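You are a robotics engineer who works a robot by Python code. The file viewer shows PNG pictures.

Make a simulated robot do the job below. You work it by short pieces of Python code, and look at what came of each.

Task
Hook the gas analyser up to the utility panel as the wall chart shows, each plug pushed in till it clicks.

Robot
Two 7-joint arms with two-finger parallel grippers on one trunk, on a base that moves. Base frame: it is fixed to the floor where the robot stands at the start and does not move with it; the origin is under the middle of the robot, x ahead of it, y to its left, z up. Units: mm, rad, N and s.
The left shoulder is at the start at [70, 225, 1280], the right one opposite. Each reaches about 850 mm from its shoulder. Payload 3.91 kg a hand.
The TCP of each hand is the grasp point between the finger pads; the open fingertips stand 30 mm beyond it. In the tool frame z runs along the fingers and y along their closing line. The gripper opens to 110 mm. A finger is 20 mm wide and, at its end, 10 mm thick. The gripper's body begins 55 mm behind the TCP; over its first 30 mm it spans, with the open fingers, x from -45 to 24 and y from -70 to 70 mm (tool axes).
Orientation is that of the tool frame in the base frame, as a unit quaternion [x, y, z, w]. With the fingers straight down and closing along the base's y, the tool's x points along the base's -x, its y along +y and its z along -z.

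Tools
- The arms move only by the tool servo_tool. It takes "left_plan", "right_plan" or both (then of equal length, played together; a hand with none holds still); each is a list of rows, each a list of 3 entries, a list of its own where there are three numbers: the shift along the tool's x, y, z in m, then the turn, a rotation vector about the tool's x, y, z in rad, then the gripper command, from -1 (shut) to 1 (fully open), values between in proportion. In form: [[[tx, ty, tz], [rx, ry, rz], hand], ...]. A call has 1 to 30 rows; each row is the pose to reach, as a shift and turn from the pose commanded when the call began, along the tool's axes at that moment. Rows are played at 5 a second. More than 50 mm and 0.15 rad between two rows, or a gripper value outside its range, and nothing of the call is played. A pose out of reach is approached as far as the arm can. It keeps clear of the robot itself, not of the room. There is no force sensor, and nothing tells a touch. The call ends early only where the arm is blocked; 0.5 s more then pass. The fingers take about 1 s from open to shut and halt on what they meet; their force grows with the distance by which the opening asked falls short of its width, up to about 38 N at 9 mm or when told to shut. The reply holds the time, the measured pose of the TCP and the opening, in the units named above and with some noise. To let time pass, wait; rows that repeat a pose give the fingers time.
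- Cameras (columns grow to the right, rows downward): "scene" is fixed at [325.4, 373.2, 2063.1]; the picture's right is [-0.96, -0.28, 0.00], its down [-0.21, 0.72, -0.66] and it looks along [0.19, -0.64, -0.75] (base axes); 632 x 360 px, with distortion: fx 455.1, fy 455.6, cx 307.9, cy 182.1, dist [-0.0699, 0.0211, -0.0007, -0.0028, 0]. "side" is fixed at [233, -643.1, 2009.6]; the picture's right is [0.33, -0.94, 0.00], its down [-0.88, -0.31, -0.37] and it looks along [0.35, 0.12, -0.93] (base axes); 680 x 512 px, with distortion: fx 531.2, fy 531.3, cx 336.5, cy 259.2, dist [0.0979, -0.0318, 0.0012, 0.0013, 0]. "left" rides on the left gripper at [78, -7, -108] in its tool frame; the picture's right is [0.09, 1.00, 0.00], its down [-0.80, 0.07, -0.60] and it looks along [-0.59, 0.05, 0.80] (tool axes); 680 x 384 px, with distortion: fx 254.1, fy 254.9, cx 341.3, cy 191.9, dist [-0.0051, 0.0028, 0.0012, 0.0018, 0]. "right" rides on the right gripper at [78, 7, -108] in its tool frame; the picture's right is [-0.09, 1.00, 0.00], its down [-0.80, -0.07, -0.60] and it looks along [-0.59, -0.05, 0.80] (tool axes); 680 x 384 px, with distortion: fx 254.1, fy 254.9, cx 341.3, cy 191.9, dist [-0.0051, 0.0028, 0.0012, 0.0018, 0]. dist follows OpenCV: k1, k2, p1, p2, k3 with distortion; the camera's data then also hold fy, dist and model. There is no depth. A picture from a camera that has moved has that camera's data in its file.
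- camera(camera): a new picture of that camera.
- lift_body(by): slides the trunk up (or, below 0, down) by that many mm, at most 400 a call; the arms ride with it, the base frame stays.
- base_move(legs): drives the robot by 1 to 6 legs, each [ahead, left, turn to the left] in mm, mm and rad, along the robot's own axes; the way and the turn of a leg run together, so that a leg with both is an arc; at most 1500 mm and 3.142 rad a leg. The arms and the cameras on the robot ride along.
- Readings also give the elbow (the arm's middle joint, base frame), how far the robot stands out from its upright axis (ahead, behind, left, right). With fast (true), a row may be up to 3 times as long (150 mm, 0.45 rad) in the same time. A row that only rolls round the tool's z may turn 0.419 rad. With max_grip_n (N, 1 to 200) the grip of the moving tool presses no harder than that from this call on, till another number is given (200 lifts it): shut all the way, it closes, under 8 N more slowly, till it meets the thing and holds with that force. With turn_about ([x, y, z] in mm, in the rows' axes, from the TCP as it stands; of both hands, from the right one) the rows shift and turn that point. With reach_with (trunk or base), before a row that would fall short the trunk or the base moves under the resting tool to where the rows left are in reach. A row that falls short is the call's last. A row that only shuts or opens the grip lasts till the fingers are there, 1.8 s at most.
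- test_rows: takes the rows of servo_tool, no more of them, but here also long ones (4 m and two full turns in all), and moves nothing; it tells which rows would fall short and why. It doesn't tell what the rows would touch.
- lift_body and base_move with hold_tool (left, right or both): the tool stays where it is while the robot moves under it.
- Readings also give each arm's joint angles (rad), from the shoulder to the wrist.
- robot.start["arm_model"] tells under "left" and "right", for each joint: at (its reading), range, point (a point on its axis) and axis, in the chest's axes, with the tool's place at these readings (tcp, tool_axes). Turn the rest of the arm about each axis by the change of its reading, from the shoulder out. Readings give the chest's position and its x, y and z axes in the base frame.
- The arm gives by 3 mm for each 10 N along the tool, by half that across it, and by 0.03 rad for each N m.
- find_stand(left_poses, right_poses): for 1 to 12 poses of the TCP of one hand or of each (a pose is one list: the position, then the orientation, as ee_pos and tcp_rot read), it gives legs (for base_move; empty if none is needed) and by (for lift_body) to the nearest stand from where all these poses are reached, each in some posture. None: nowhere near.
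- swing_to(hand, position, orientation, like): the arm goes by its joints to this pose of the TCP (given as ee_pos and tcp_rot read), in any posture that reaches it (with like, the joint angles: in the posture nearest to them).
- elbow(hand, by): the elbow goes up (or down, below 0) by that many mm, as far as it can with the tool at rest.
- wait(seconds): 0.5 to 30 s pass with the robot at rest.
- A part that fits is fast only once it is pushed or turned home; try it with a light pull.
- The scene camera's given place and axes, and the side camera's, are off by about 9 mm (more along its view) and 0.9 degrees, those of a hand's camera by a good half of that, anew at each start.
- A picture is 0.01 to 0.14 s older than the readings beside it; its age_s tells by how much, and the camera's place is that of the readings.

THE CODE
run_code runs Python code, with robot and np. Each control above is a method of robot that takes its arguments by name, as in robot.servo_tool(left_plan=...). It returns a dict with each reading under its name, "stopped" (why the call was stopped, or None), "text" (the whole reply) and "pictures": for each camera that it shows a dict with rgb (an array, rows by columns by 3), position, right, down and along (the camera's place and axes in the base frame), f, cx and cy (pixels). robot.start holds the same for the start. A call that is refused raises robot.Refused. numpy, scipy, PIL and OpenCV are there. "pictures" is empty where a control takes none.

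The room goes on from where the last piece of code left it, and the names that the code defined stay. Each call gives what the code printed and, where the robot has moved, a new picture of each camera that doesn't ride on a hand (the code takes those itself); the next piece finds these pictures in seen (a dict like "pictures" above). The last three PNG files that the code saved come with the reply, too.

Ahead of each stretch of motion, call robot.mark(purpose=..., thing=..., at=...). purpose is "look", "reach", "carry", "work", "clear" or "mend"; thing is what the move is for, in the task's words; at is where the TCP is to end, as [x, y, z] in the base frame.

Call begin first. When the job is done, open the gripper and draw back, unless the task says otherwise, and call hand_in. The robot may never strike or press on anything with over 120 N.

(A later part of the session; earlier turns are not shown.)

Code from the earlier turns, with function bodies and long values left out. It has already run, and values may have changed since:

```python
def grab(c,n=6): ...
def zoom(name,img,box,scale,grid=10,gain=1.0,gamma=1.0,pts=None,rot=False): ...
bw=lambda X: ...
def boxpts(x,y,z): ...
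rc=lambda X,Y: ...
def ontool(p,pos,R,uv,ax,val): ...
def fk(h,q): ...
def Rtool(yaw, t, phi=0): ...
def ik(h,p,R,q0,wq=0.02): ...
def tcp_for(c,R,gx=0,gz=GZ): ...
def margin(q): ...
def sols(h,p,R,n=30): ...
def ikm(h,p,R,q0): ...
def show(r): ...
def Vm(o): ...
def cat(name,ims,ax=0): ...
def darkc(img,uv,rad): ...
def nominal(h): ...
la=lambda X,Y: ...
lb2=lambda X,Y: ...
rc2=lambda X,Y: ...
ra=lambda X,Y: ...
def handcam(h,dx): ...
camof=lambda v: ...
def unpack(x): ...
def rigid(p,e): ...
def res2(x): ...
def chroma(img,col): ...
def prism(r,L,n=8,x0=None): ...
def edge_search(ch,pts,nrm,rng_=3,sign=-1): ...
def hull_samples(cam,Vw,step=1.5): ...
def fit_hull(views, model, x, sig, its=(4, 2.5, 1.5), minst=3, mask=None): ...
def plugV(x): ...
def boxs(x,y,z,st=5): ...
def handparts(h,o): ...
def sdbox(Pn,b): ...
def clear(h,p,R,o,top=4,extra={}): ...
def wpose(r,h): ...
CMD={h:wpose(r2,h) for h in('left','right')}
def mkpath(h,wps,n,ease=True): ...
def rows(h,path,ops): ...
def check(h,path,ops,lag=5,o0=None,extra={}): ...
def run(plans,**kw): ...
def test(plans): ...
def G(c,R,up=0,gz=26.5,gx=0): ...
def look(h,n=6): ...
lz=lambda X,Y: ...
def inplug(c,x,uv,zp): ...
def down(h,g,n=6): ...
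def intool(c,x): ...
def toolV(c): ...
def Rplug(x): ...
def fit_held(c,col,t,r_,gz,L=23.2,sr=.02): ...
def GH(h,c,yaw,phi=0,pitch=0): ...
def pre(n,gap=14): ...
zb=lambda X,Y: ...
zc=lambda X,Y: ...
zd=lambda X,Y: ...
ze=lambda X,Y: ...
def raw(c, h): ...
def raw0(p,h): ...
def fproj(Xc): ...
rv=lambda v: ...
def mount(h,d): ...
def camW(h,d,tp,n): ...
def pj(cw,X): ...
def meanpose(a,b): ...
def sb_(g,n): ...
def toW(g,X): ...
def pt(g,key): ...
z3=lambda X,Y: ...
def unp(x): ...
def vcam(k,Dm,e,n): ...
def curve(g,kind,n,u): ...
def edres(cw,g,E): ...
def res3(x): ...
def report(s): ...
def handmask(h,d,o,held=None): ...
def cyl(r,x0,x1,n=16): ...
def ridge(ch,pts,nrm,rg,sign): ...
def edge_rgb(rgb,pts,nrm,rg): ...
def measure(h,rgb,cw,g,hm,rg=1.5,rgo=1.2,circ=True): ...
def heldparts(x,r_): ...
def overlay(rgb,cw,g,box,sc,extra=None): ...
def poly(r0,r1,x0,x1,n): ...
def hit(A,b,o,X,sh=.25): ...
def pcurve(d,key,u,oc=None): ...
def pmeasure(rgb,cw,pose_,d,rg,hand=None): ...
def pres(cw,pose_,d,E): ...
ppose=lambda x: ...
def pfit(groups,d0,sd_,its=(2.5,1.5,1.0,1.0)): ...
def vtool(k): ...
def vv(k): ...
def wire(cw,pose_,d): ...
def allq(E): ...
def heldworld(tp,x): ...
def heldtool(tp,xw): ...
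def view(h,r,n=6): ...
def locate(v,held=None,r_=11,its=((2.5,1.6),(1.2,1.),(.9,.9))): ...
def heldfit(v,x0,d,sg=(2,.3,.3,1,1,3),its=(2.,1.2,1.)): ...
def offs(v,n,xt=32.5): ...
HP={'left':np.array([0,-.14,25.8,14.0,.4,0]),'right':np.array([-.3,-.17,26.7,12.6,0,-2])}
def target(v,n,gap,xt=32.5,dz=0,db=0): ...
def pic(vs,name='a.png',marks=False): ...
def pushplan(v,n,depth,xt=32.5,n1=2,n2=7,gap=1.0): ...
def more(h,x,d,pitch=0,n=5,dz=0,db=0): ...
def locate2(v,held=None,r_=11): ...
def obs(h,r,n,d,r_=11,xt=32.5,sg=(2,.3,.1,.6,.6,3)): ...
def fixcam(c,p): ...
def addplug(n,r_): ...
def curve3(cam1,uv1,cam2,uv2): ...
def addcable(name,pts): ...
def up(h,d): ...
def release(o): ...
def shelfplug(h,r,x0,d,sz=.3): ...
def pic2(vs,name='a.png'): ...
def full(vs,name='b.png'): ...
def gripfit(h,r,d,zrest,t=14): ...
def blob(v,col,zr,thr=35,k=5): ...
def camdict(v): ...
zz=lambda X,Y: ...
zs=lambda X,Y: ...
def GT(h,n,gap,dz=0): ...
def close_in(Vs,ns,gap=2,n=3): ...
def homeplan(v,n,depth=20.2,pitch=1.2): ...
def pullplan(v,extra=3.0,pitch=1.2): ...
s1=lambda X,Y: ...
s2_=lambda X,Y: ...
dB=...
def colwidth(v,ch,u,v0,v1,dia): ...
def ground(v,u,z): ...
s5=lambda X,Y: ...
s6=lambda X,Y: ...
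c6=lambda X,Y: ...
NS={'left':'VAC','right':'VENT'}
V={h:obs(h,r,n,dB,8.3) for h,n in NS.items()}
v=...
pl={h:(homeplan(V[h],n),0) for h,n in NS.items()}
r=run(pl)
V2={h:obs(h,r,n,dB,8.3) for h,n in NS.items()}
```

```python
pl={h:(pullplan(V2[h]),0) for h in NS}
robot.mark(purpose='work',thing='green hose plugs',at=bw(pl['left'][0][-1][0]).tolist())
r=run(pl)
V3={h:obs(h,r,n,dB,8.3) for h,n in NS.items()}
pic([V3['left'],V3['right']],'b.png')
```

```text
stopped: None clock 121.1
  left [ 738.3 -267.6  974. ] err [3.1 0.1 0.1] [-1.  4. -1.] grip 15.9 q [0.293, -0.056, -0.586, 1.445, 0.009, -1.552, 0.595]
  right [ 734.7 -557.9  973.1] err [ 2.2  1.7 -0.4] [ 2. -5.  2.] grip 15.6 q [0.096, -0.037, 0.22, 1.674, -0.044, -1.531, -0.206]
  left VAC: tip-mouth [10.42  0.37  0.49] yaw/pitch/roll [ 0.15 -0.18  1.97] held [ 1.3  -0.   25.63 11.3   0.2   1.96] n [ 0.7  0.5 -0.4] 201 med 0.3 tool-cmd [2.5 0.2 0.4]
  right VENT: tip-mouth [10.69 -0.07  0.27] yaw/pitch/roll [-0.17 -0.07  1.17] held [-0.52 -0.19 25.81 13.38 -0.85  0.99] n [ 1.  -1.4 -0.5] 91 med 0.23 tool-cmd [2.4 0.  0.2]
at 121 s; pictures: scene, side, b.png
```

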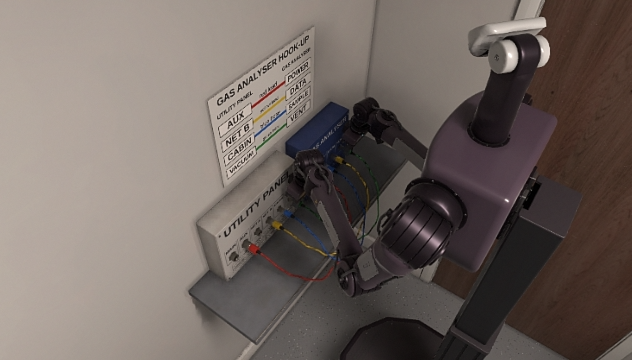

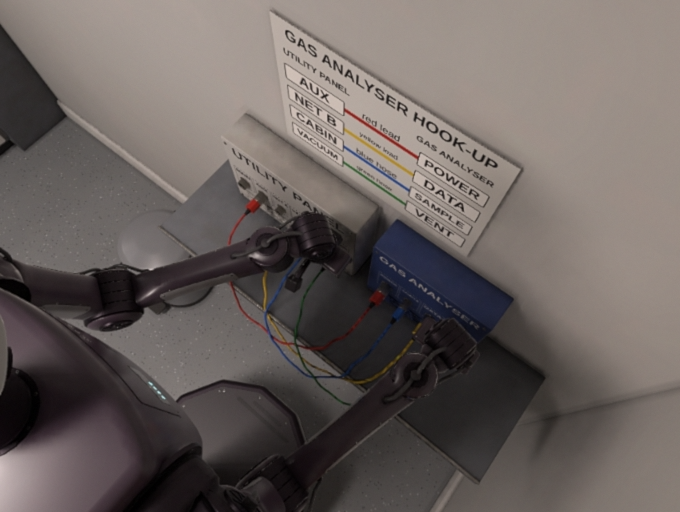

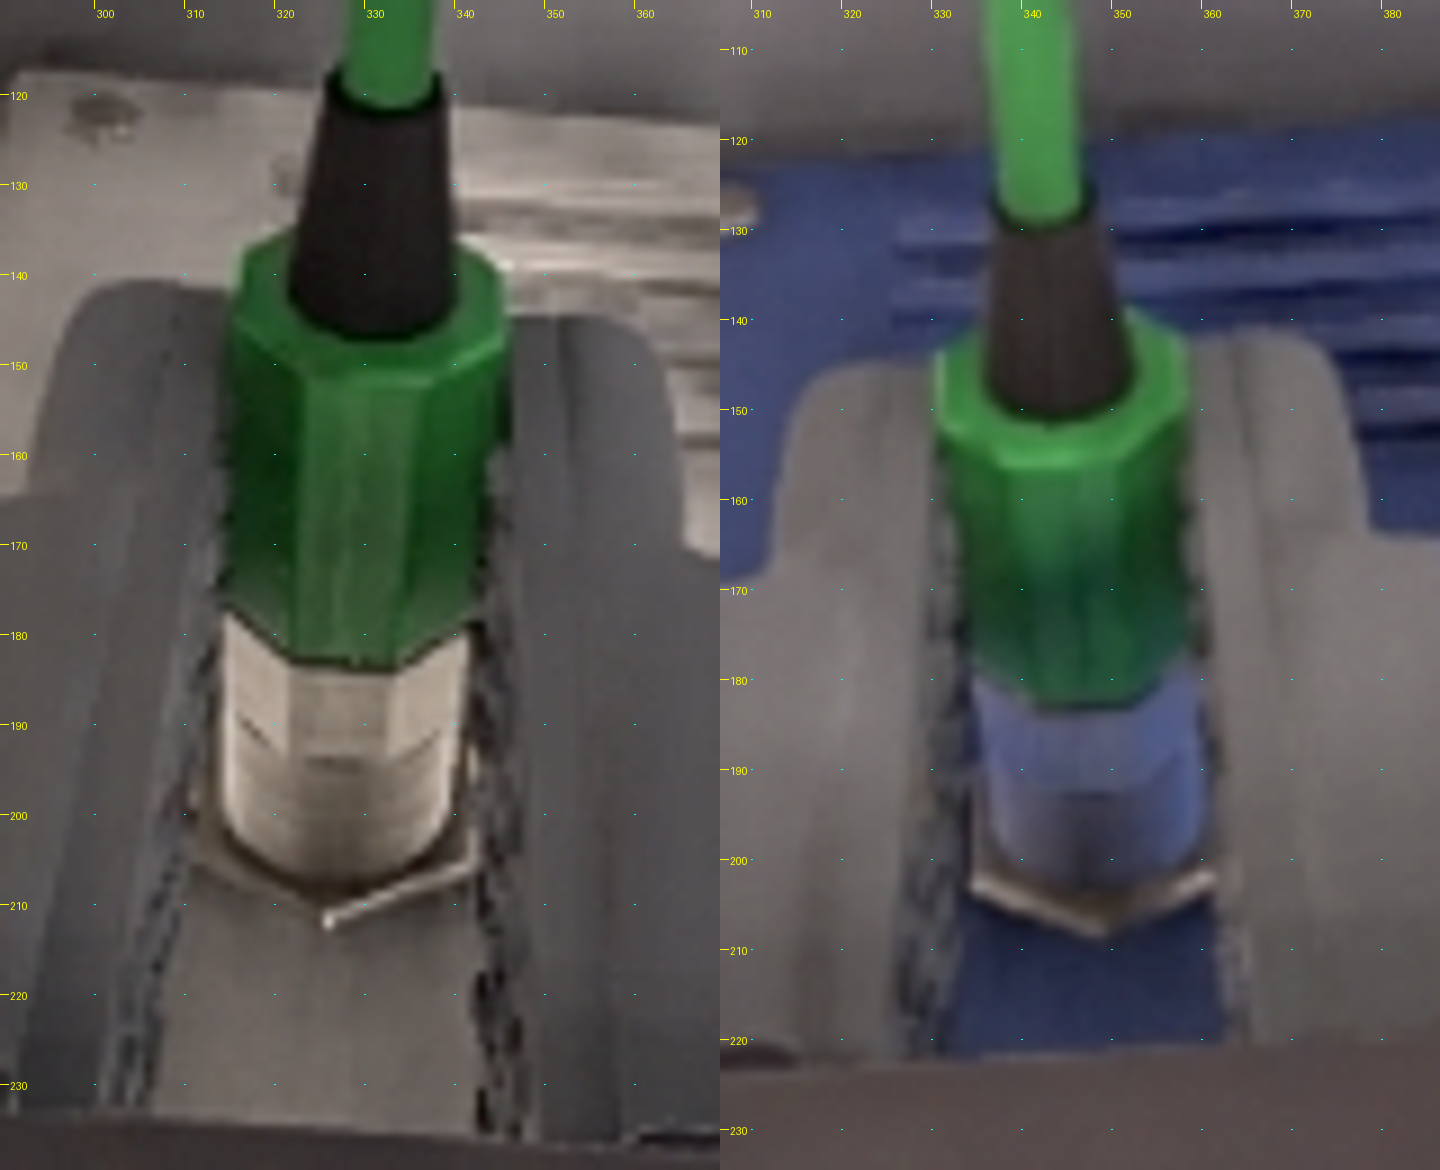

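```python
addplug('VAC',8.3);addplug('VENT',8.3)
pL=mkpath('left',[up('left',34),(np.array([690,-245,1040.]),CMD['left'][1]),(np.array([570,-130,1070.]),Rtool(0,12,0))],12)
pR=mkpath('right',[up('right',34),(np.array([685,-572,1040.]),CMD['right'][1]),(np.array([570,-620,1070.]),Rtool(0,13,0))],12)
ops=[28,28,28,45,70,95]+[110]*6
check('left',pL,ops,o0=28);check('right',pR,ops,o0=28)
test({'left':(pL,ops),'right':(pR,ops)})
for a,b in zip(pL,pR): print(a[0].round(0),b[0].round(0))
```

```text
left step 32.6 0.001 ['5.5:f/plugVAC', '8.9:f/plugVAC', '24.0:b/panel', '50.9:f/cabBL2', '62.1:f/cabBL5', '76.3:f/cabBL7', '90.7:f/cabYL4', '99.0:f/cabBL7', '104.7:f/cabBL8', '109.0:f/cabBL9', '111.6:f/cabBL10', '112.3:f/cabBL10']
right step 26.3 0.002 ['5.5:f/plugVENT', '6.7:f/plugVENT', '23.4:f/plugVENT', '45.2:f/plugVENT', '63.6:f/bootDATA', '76.1:f/cabYR3', '89.6:f/cabYR3', '105.0:f/cabYR5', '118.6:f/cabYR6', '128.1:f/cabYR7', '134.0:f/cabYR7', '136.0:f/cabYR7']
right hand would fall short: row 6, 7, 8, 9 (row 6: the arm would meet the robot's body; short by 19.0 mm and 0.0 rad; another posture of the arm reaches the last pose; with reach_with the robot looks for a place from which the rows are in reach)
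[ 735. -268.  979.] [ 732. -560.  978.]
[ 732. -268.  995.] [ 730. -560.  991.]
[ 723. -266. 1016.] [ 723. -560. 1010.]
[ 701. -252. 1034.] [ 706. -565. 1028.]
[ 679. -237. 1045.] [ 684. -572. 1040.]
[ 657. -220. 1053.] [ 664. -580. 1049.]
[ 636. -201. 1060.] [ 642. -588. 1057.]
[ 615. -180. 1065.] [ 620. -598. 1064.]
[ 595. -159. 1068.] [ 598. -607. 1068.]
[ 581. -143. 1070.] [ 583. -614. 1070.]
[ 573. -133. 1070.] [ 573. -618. 1070.]
[ 570. -130. 1070.] [ 570. -620. 1070.]
at 121 s; pictures: scene, side
```

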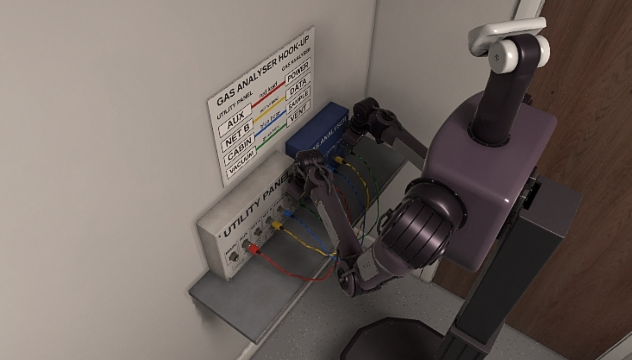

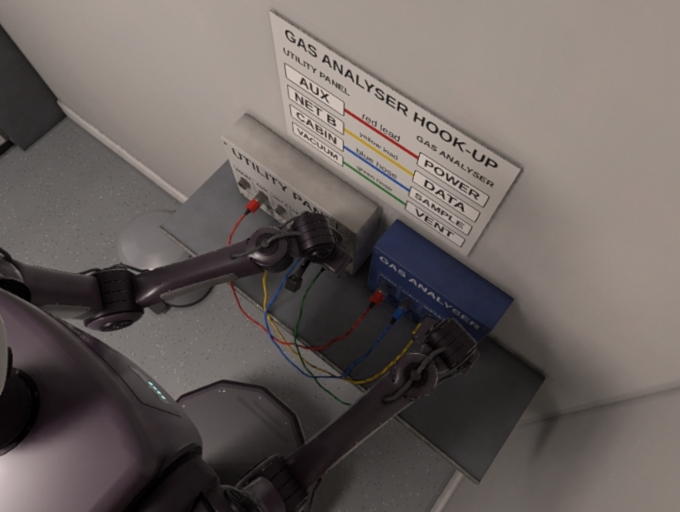

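```python
pL=mkpath('left',[up('left',34),(np.array([690,-245,1032.]),Rtool(0,16,0)),(np.array([585,-140,1050.]),Rtool(0,28,0))],12)
pR=mkpath('right',[up('right',34),(np.array([688,-572,1030.]),Rtool(0,18,0)),(np.array([585,-620,1050.]),Rtool(0,30,0))],12)
check('left',pL,ops,o0=28);check('right',pR,ops,o0=28)
test({'left':(pL,ops),'right':(pR,ops)})
```

```text
left step 28.9 0.044 ['5.5:f/plugVAC', '8.1:f/plugVAC', '21.9:b/panel', '43.2:f/cabBL2', '51.0:f/cabBL4', '62.3:f/cabBL7', '74.4:f/cabYL4', '84.3:f/cabBL7', '85.8:f/cabBL7', '88.4:f/cabBL9', '89.7:f/cabBL10', '89.9:f/cabBL10']
right step 24.4 0.052 ['5.5:f/plugVENT', '6.2:f/plugVENT', '20.7:f/plugVENT', '38.5:f/plugVENT', '53.7:f/cabYR2', '62.1:f/cabYR3', '73.6:f/cabYR4', '86.8:f/cabYR6', '98.3:f/cabYR7', '106.9:f/cabYR7', '112.1:f/cabYR7', '113.9:f/cabYR7']
right hand would fall short: row 11, 12 (row 11: the arm would meet the robot's body; short by 11.0 mm and 0.017 rad; another posture of the arm reaches the last pose; with reach_with the robot looks for a place from which the rows are in reach)
at 121 s; pictures: scene, side
```

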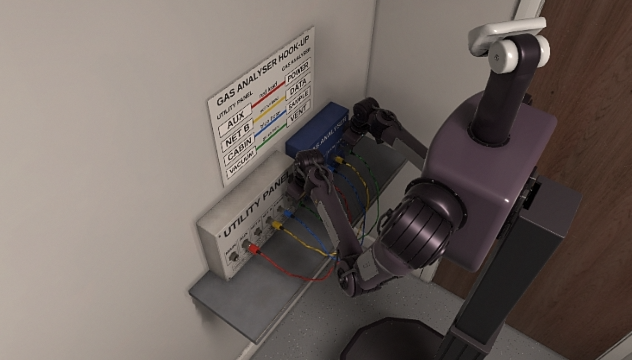

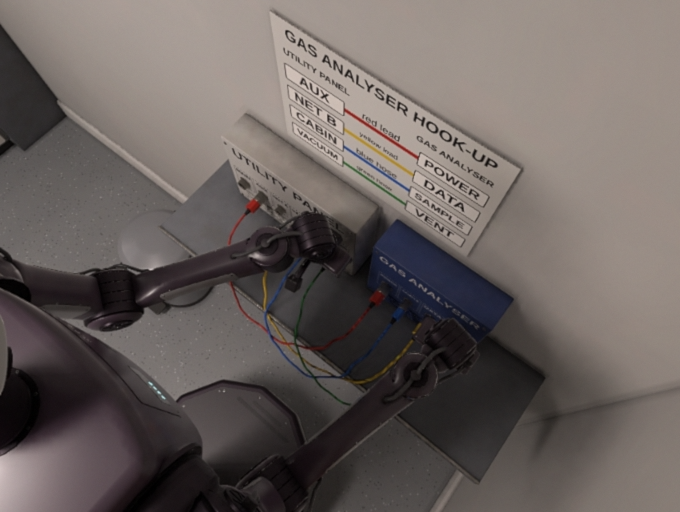

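```python
for endR,t,yw in [((605,-625,1035.),30,0),((605,-640,1035.),28,-10),((600,-630,1030.),35,0)]:
    pR=mkpath('right',[up('right',34),(np.array([688,-574,1024.]),Rtool(yw*.2,18,0)),(np.array(endR),Rtool(yw,t,0))],12)
    check('right',pR,ops,o0=28)
    test({'left':(pL,ops),'right':(pR,ops)})
```

```text
right step 23.2 0.051 ['5.5:f/plugVENT', '5.9:f/plugVENT', '18.5:f/plugVENT', '33.1:f/plugVENT', '45.4:f/plugDATA', '51.6:f/cabYR3', '60.2:f/cabYR4', '71.3:f/cabYR5', '81.1:f/cabYR7', '88.3:f/cabYR7', '93.0:f/cabYR7', '94.6:f/cabYR7']
right hand would fall short: row 9, 10, 11, 12 (row 9: the arm would meet the robot's body; short by 9.0 mm and 0.017 rad; another posture of the arm reaches the last pose; with reach_with the robot looks for a place from which the rows are in reach)
right step 23.8 0.058 ['5.5:f/plugVENT', '6.2:f/plugVENT', '19.9:f/plugVENT', '34.7:f/plugVENT', '47.1:f/bootVENT', '53.0:f/cabYR3', '61.1:f/cabYR4', '72.6:f/cabYR5', '83.7:f/cabYR6', '91.0:f/bootVENT', '95.7:f/bootVENT', '97.3:f/bootVENT']
right hand would fall short: row 9, 10, 11, 12 (row 9: the arm would meet the robot's body; short by 8.0 mm and 0.017 rad; another posture of the arm reaches the last pose; with reach_with the robot looks for a place from which the rows are in reach)
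right step 24.0 0.059 ['5.5:f/plugVENT', '6.2:f/plugVENT', '19.8:f/plugVENT', '35.0:f/plugVENT', '47.6:f/bootVENT', '53.0:f/cabYR3', '60.8:f/cabYR4', '70.9:f/cabYR6', '80.5:f/cabYR7', '88.1:f/cabYR7', '93.0:f/cabYR8', '94.6:f/cabYR8']
right hand would fall short: row 8, 9, 10, 11, 12 (row 8: the arm would meet the robot's body; short by 21.0 mm and 0.052 rad; another posture of the arm reaches the last pose; with reach_with the robot looks for a place from which the rows are in reach)
at 121 s; pictures: scene, side
```

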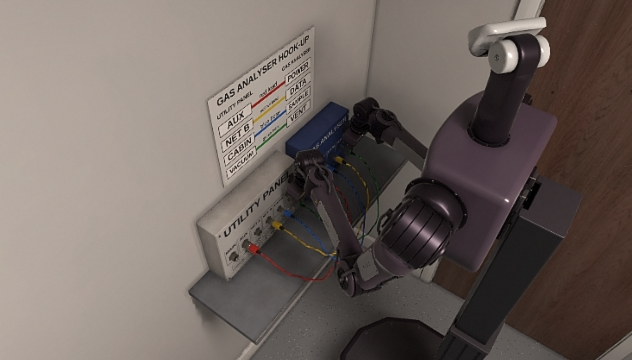

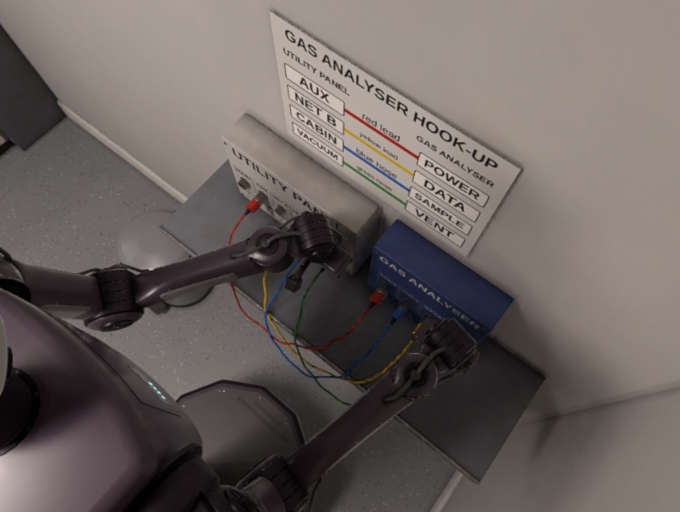

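```python
OK=[]
for endR,t,yw in [((600,-630,1035.),20,0),((590,-630,1040.),22,0),((600,-630,1030.),16,0),((590,-660,1040.),20,-15),((610,-620,1045.),24,0),((580,-640,1020.),15,0)]:
    p_=mkpath('right',[up('right',34),(np.array([688,-574,1020.]),Rtool(yw*.2,15,0)),(np.array(endR),Rtool(yw,t,0))],12)
    print(endR,t,yw);check('right',p_,ops,o0=28)
    test({'left':(pL,ops),'right':(p_,ops)});OK.append(p_)
```

```text
(600, -630, 1035.0) 20 0
right step 24.2 0.021 ['5.5:f/plugVENT', '6.0:f/plugVENT', '18.9:f/plugVENT', '31.6:f/plugVENT', '43.4:f/bootVENT', '50.8:f/cabYR3', '60.2:f/cabYR3', '72.3:f/cabYR4', '83.6:f/cabYR6', '91.9:f/cabYR7', '96.7:f/cabYR7', '98.4:f/cabYR7']
every row is in reach
(590, -630, 1040.0) 22 0
right step 24.9 0.024 ['5.5:f/plugVENT', '6.4:f/plugVENT', '19.9:f/plugVENT', '32.6:f/plugVENT', '44.5:f/bootVENT', '54.0:f/cabYR3', '64.5:f/cabYR4', '78.0:f/cabYR5', '90.2:f/cabYR6', '99.1:f/cabYR7', '104.6:f/cabYR7', '106.5:f/cabYR7']
every row is in reach
(600, -630, 1030.0) 16 0
right step 24.1 0.019 ['5.5:f/plugVENT', '6.0:f/plugVENT', '18.9:f/plugVENT', '31.8:f/plugVENT', '43.5:f/bootVENT', '49.7:f/cabYR3', '57.8:f/cabYR3', '69.0:f/cabYR5', '79.5:f/cabYR6', '87.4:f/cabYR7', '92.4:f/cabYR7', '94.1:f/cabYR7']
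every row is in reach
(590, -660, 1040.0) 20 -15
right step 25.2 0.044 ['5.5:f/plugVENT', '7.6:f/plugVENT', '22.2:f/plugVENT', '35.3:f/plugVENT', '46.1:f/bootVENT', '58.0:f/bootVENT', '69.7:f/cabYR4', '83.2:f/bootVENT', '95.5:f/bootVENT', '105.5:f/bootVENT', '111.9:f/bootVENT', '114.2:f/bootVENT']
every row is in reach
(610, -620, 1045.0) 24 0
right step 23.0 0.033 ['5.5:f/plugVENT', '5.8:f/plugVENT', '17.8:f/plugVENT', '30.2:f/plugVENT', '40.8:f/plugDATA', '49.1:f/cabYR3', '59.3:f/cabYR3', '71.6:f/cabYR4', '83.7:f/cabYR5', '92.3:f/cabYR6', '97.5:f/cabYR7', '99.2:f/cabYR7']
every row is in reach
(580, -640, 1020.0) 15 0
right step 25.1 0.021 ['5.5:f/plugVENT', '6.9:f/plugVENT', '21.1:f/plugVENT', '35.5:f/plugVENT', '44.6:f/bootVENT', '51.2:f/cabYR3', '58.4:f/cabYR4', '69.8:f/cabYR6', '81.8:f/cabYR7', '91.7:f/cabYR8', '97.7:f/cabYR9', '99.8:f/cabYR9']
every row is in reach
at 121 s; pictures: scene, side
```

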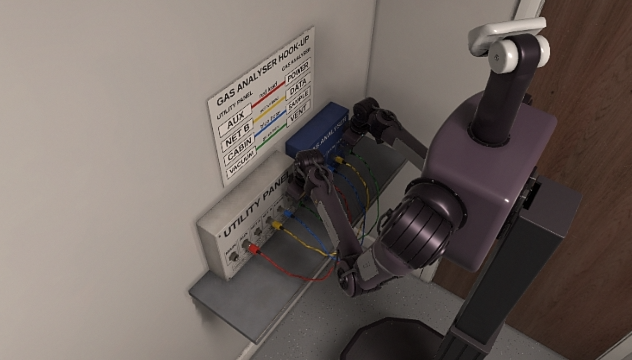

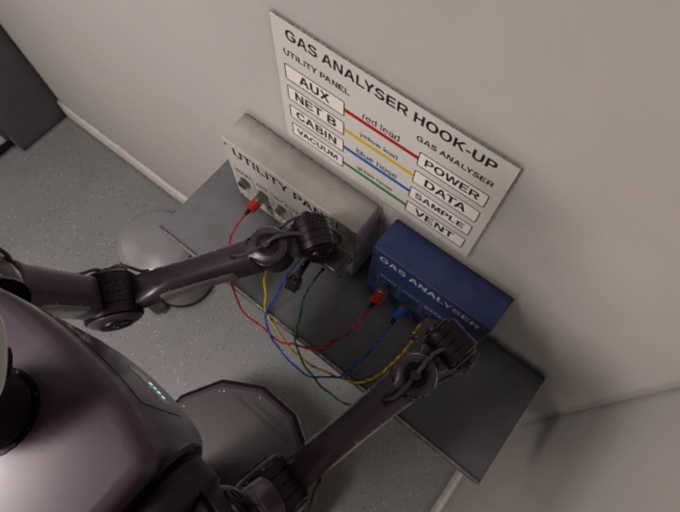

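```python
pR=OK[0]
release.thing='green hose plugs';r=release(28)
if r['left_grip_width']>24 and r['right_grip_width']>24 and not r['stopped']:
    robot.mark(purpose='clear',thing='green hose plugs',at=bw(pL[-1][0]).tolist())
    r=run({'left':(pL,ops),'right':(pR,ops)})
FL=grab('left',6);FR=grab('right',6);s=grab('side',4)
zoom('a.png',FL['rgb'],(100,60,580,300),3,grid=0,gain=1.5,gamma=.85)
zoom('b.png',FR['rgb'],(200,60,680,300),3,grid=0,gain=1.8,gamma=.85)
zoom('c.png',s['rgb'],(160,60,560,470),3,grid=0,gain=1.5,gamma=.85)
```

```text
stopped: None clock 122.1
  left [ 735.1 -265.9  972.6] err [-0.1  1.7 -1.3] [3. 5. 4.] grip 27.8 q [0.29, -0.054, -0.588, 1.449, 0.012, -1.552, 0.599]
  right [ 732.5 -557.8  972. ] err [ 0.1  1.8 -1.5] [ 3. -3.  2.] grip 28.6 q [0.091, -0.038, 0.222, 1.677, -0.045, -1.529, -0.206]
stopped: None clock 126.4
  left [ 586.5 -139.2 1048.4] err [ 1.5  0.8 -1.6] [0. 6. 9.] grip 110.1 q [-0.162, 0.661, -0.691, 2.358, 0.103, -1.477, 0.838]
  right [ 599.1 -629.9 1035.5] err [-0.9  0.1  0.5] [ 2. -1.  6.] grip 109.9 q [-0.154, -0.178, 0.401, 2.161, 0.733, -1.655, -1.185]
at 126 s; pictures: scene, side, a.png, b.png, c.png
```

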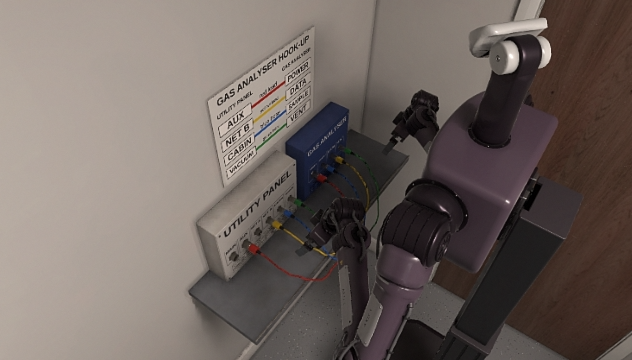

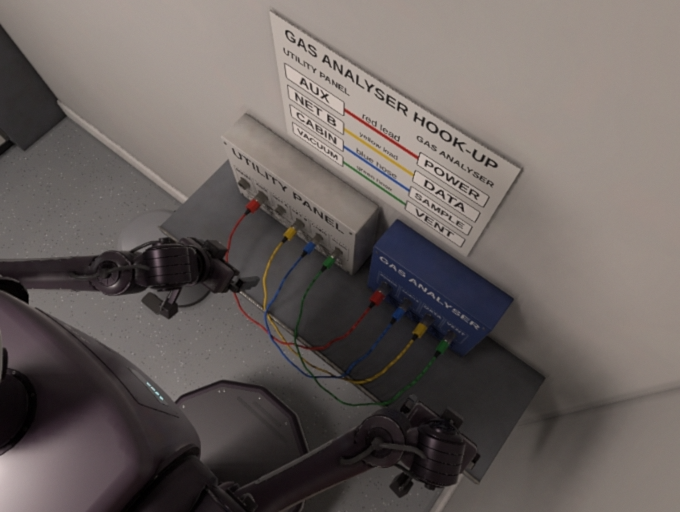

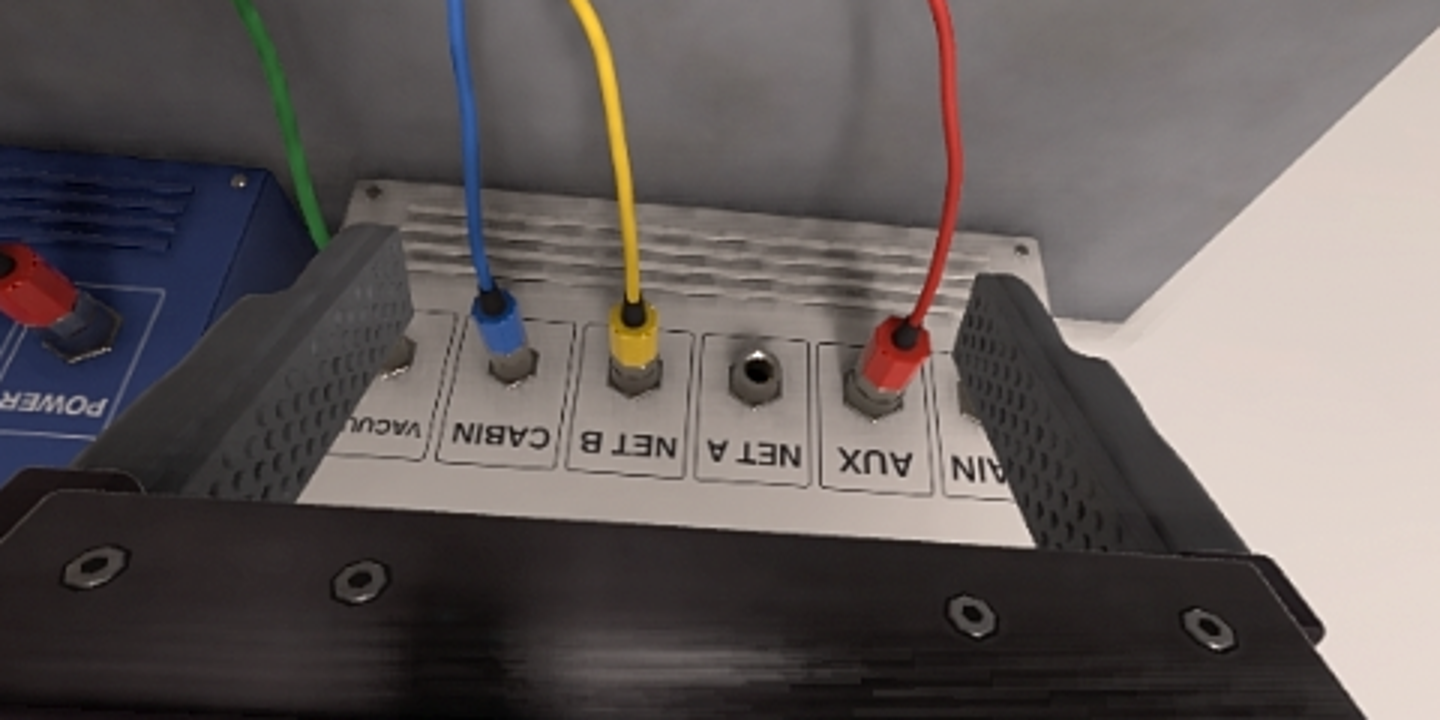

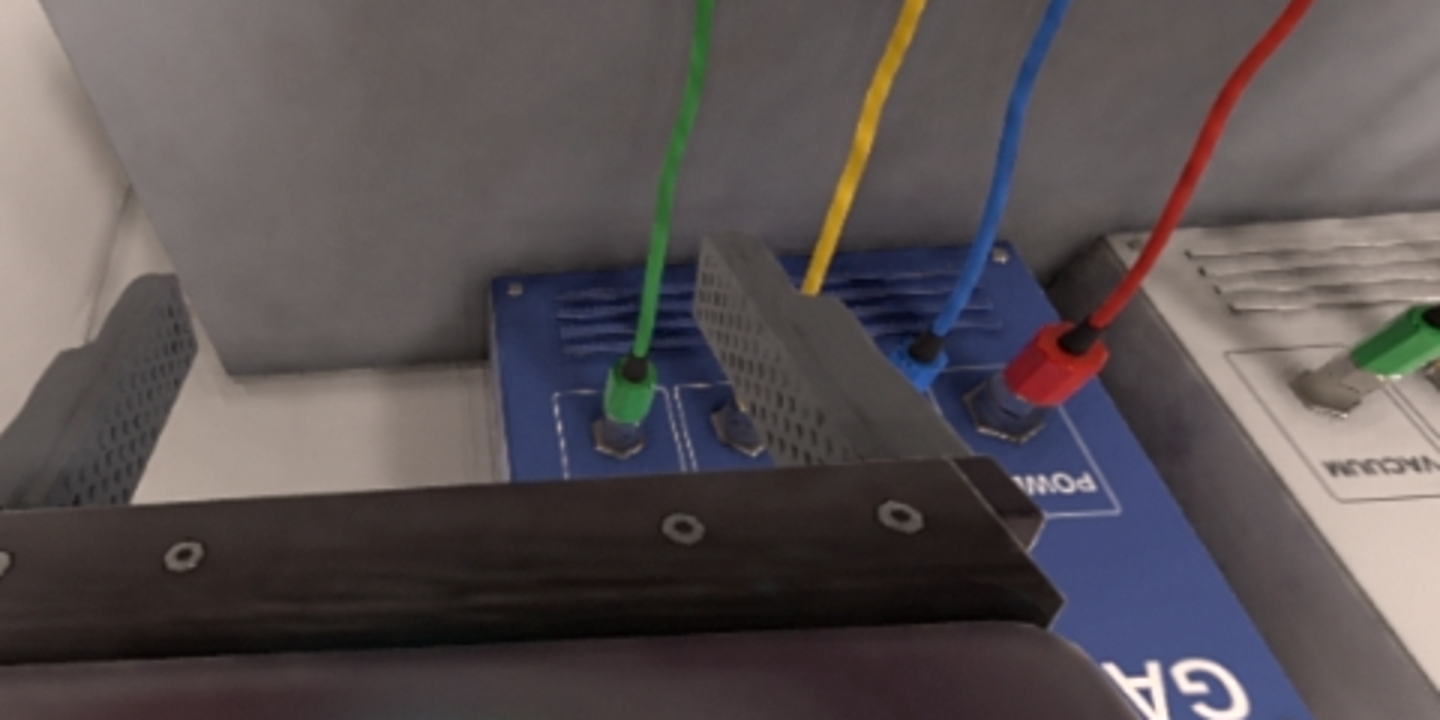

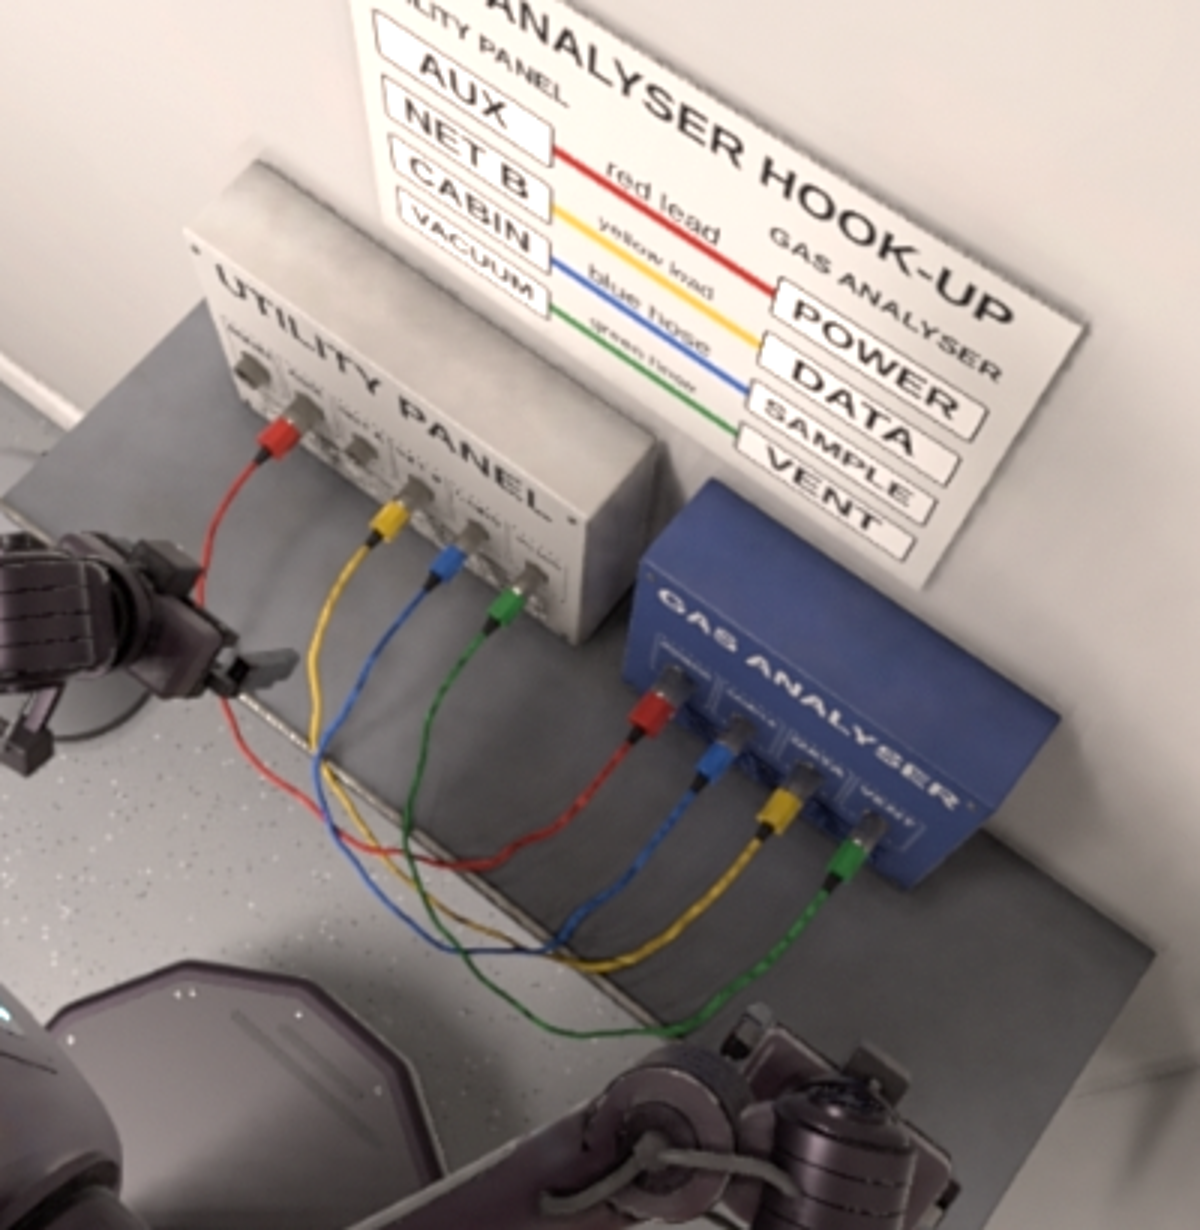

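```python
cat('a.png',[zoom(None,FL['rgb'],(245,145,335,205),8,grid=0,gain=1.7,gamma=.8),zoom(None,FL['rgb'],(335,145,425,205),8,grid=0,gain=1.7,gamma=.8)])
cat('b.png',[zoom(None,FR['rgb'],(385,160,465,220),6,grid=0,gain=2.4,gamma=.8),zoom(None,FR['rgb'],(495,155,575,215),6,grid=0,gain=2.4,gamma=.8),zoom(None,FR['rgb'],(600,150,680,210),6,grid=0,gain=1.8,gamma=.8)])
zoom('c.png',s['rgb'],(360,275,470,365),11,grid=0,gain=2.2,gamma=.8)
```

```text
at 126 s; pictures: a.png, b.png, c.png
```

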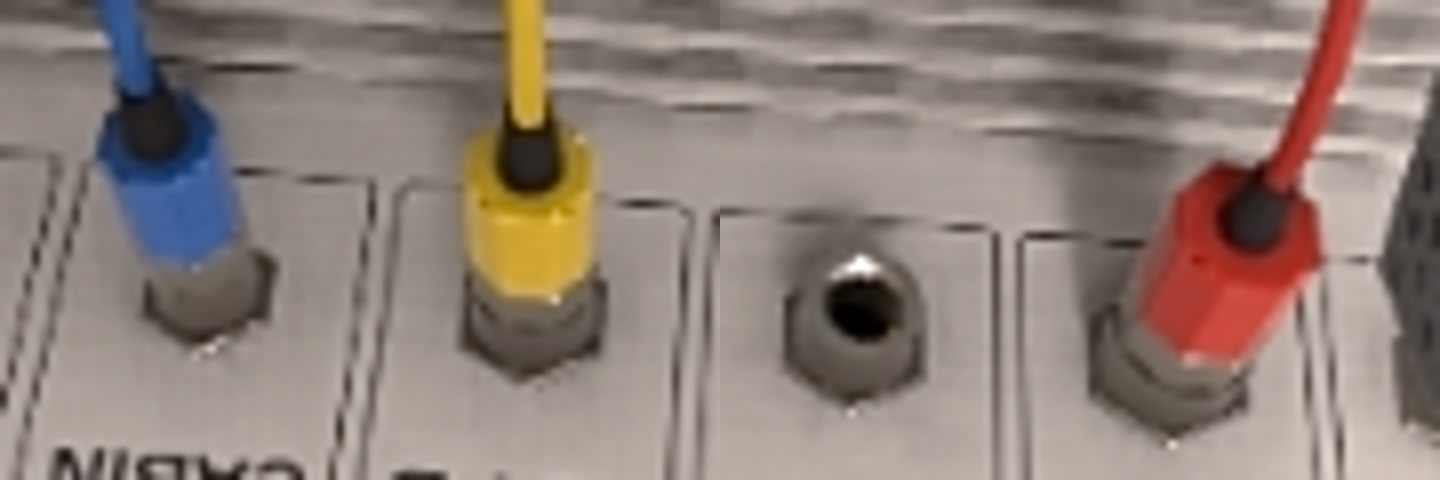

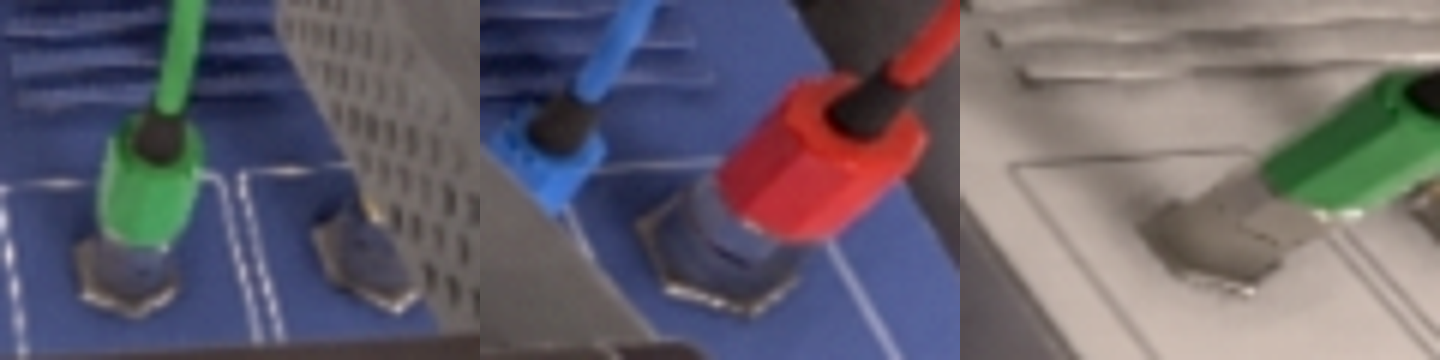

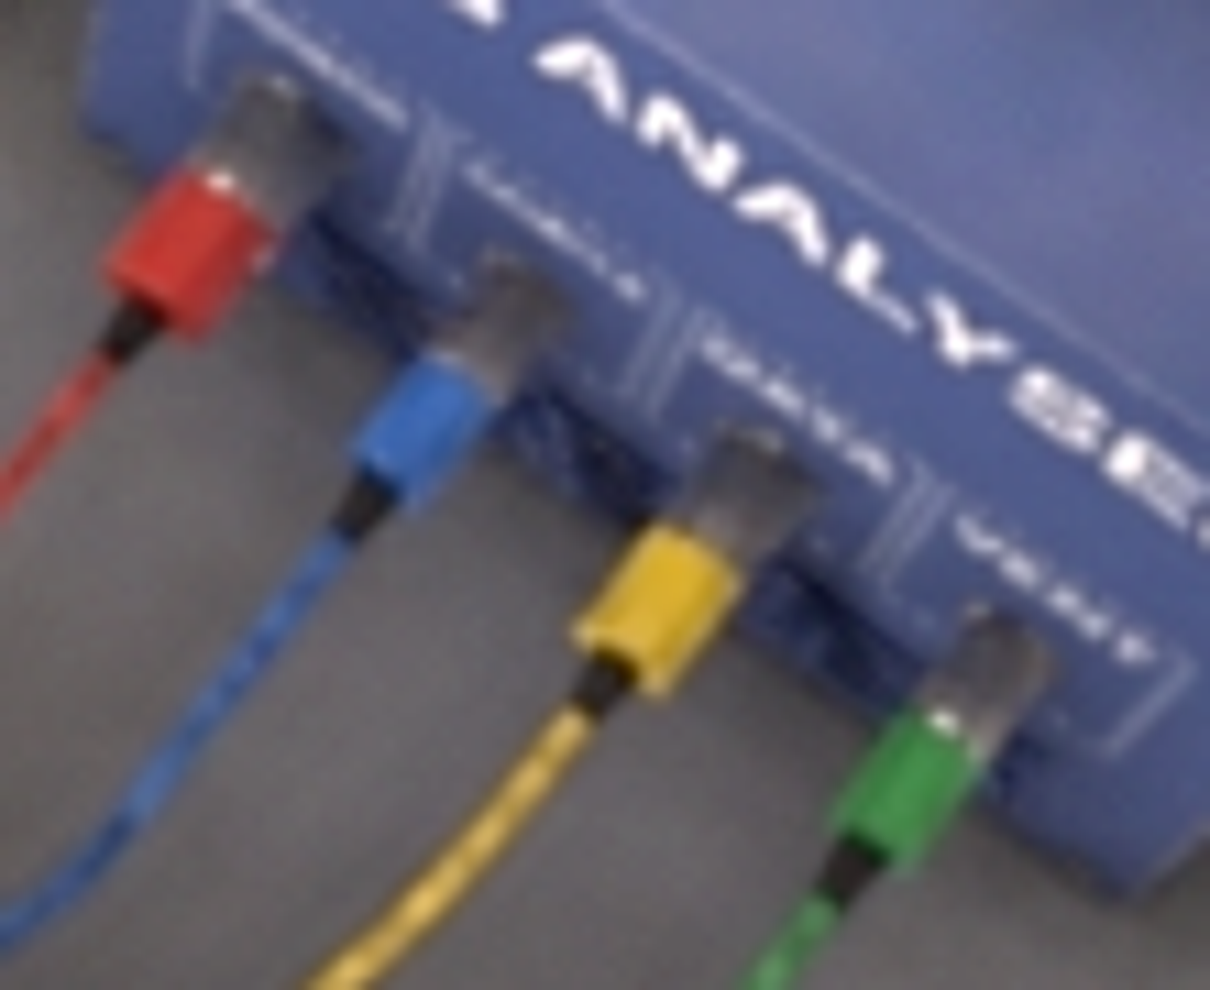

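Request:
hand_in()

```text
Handed in.
```

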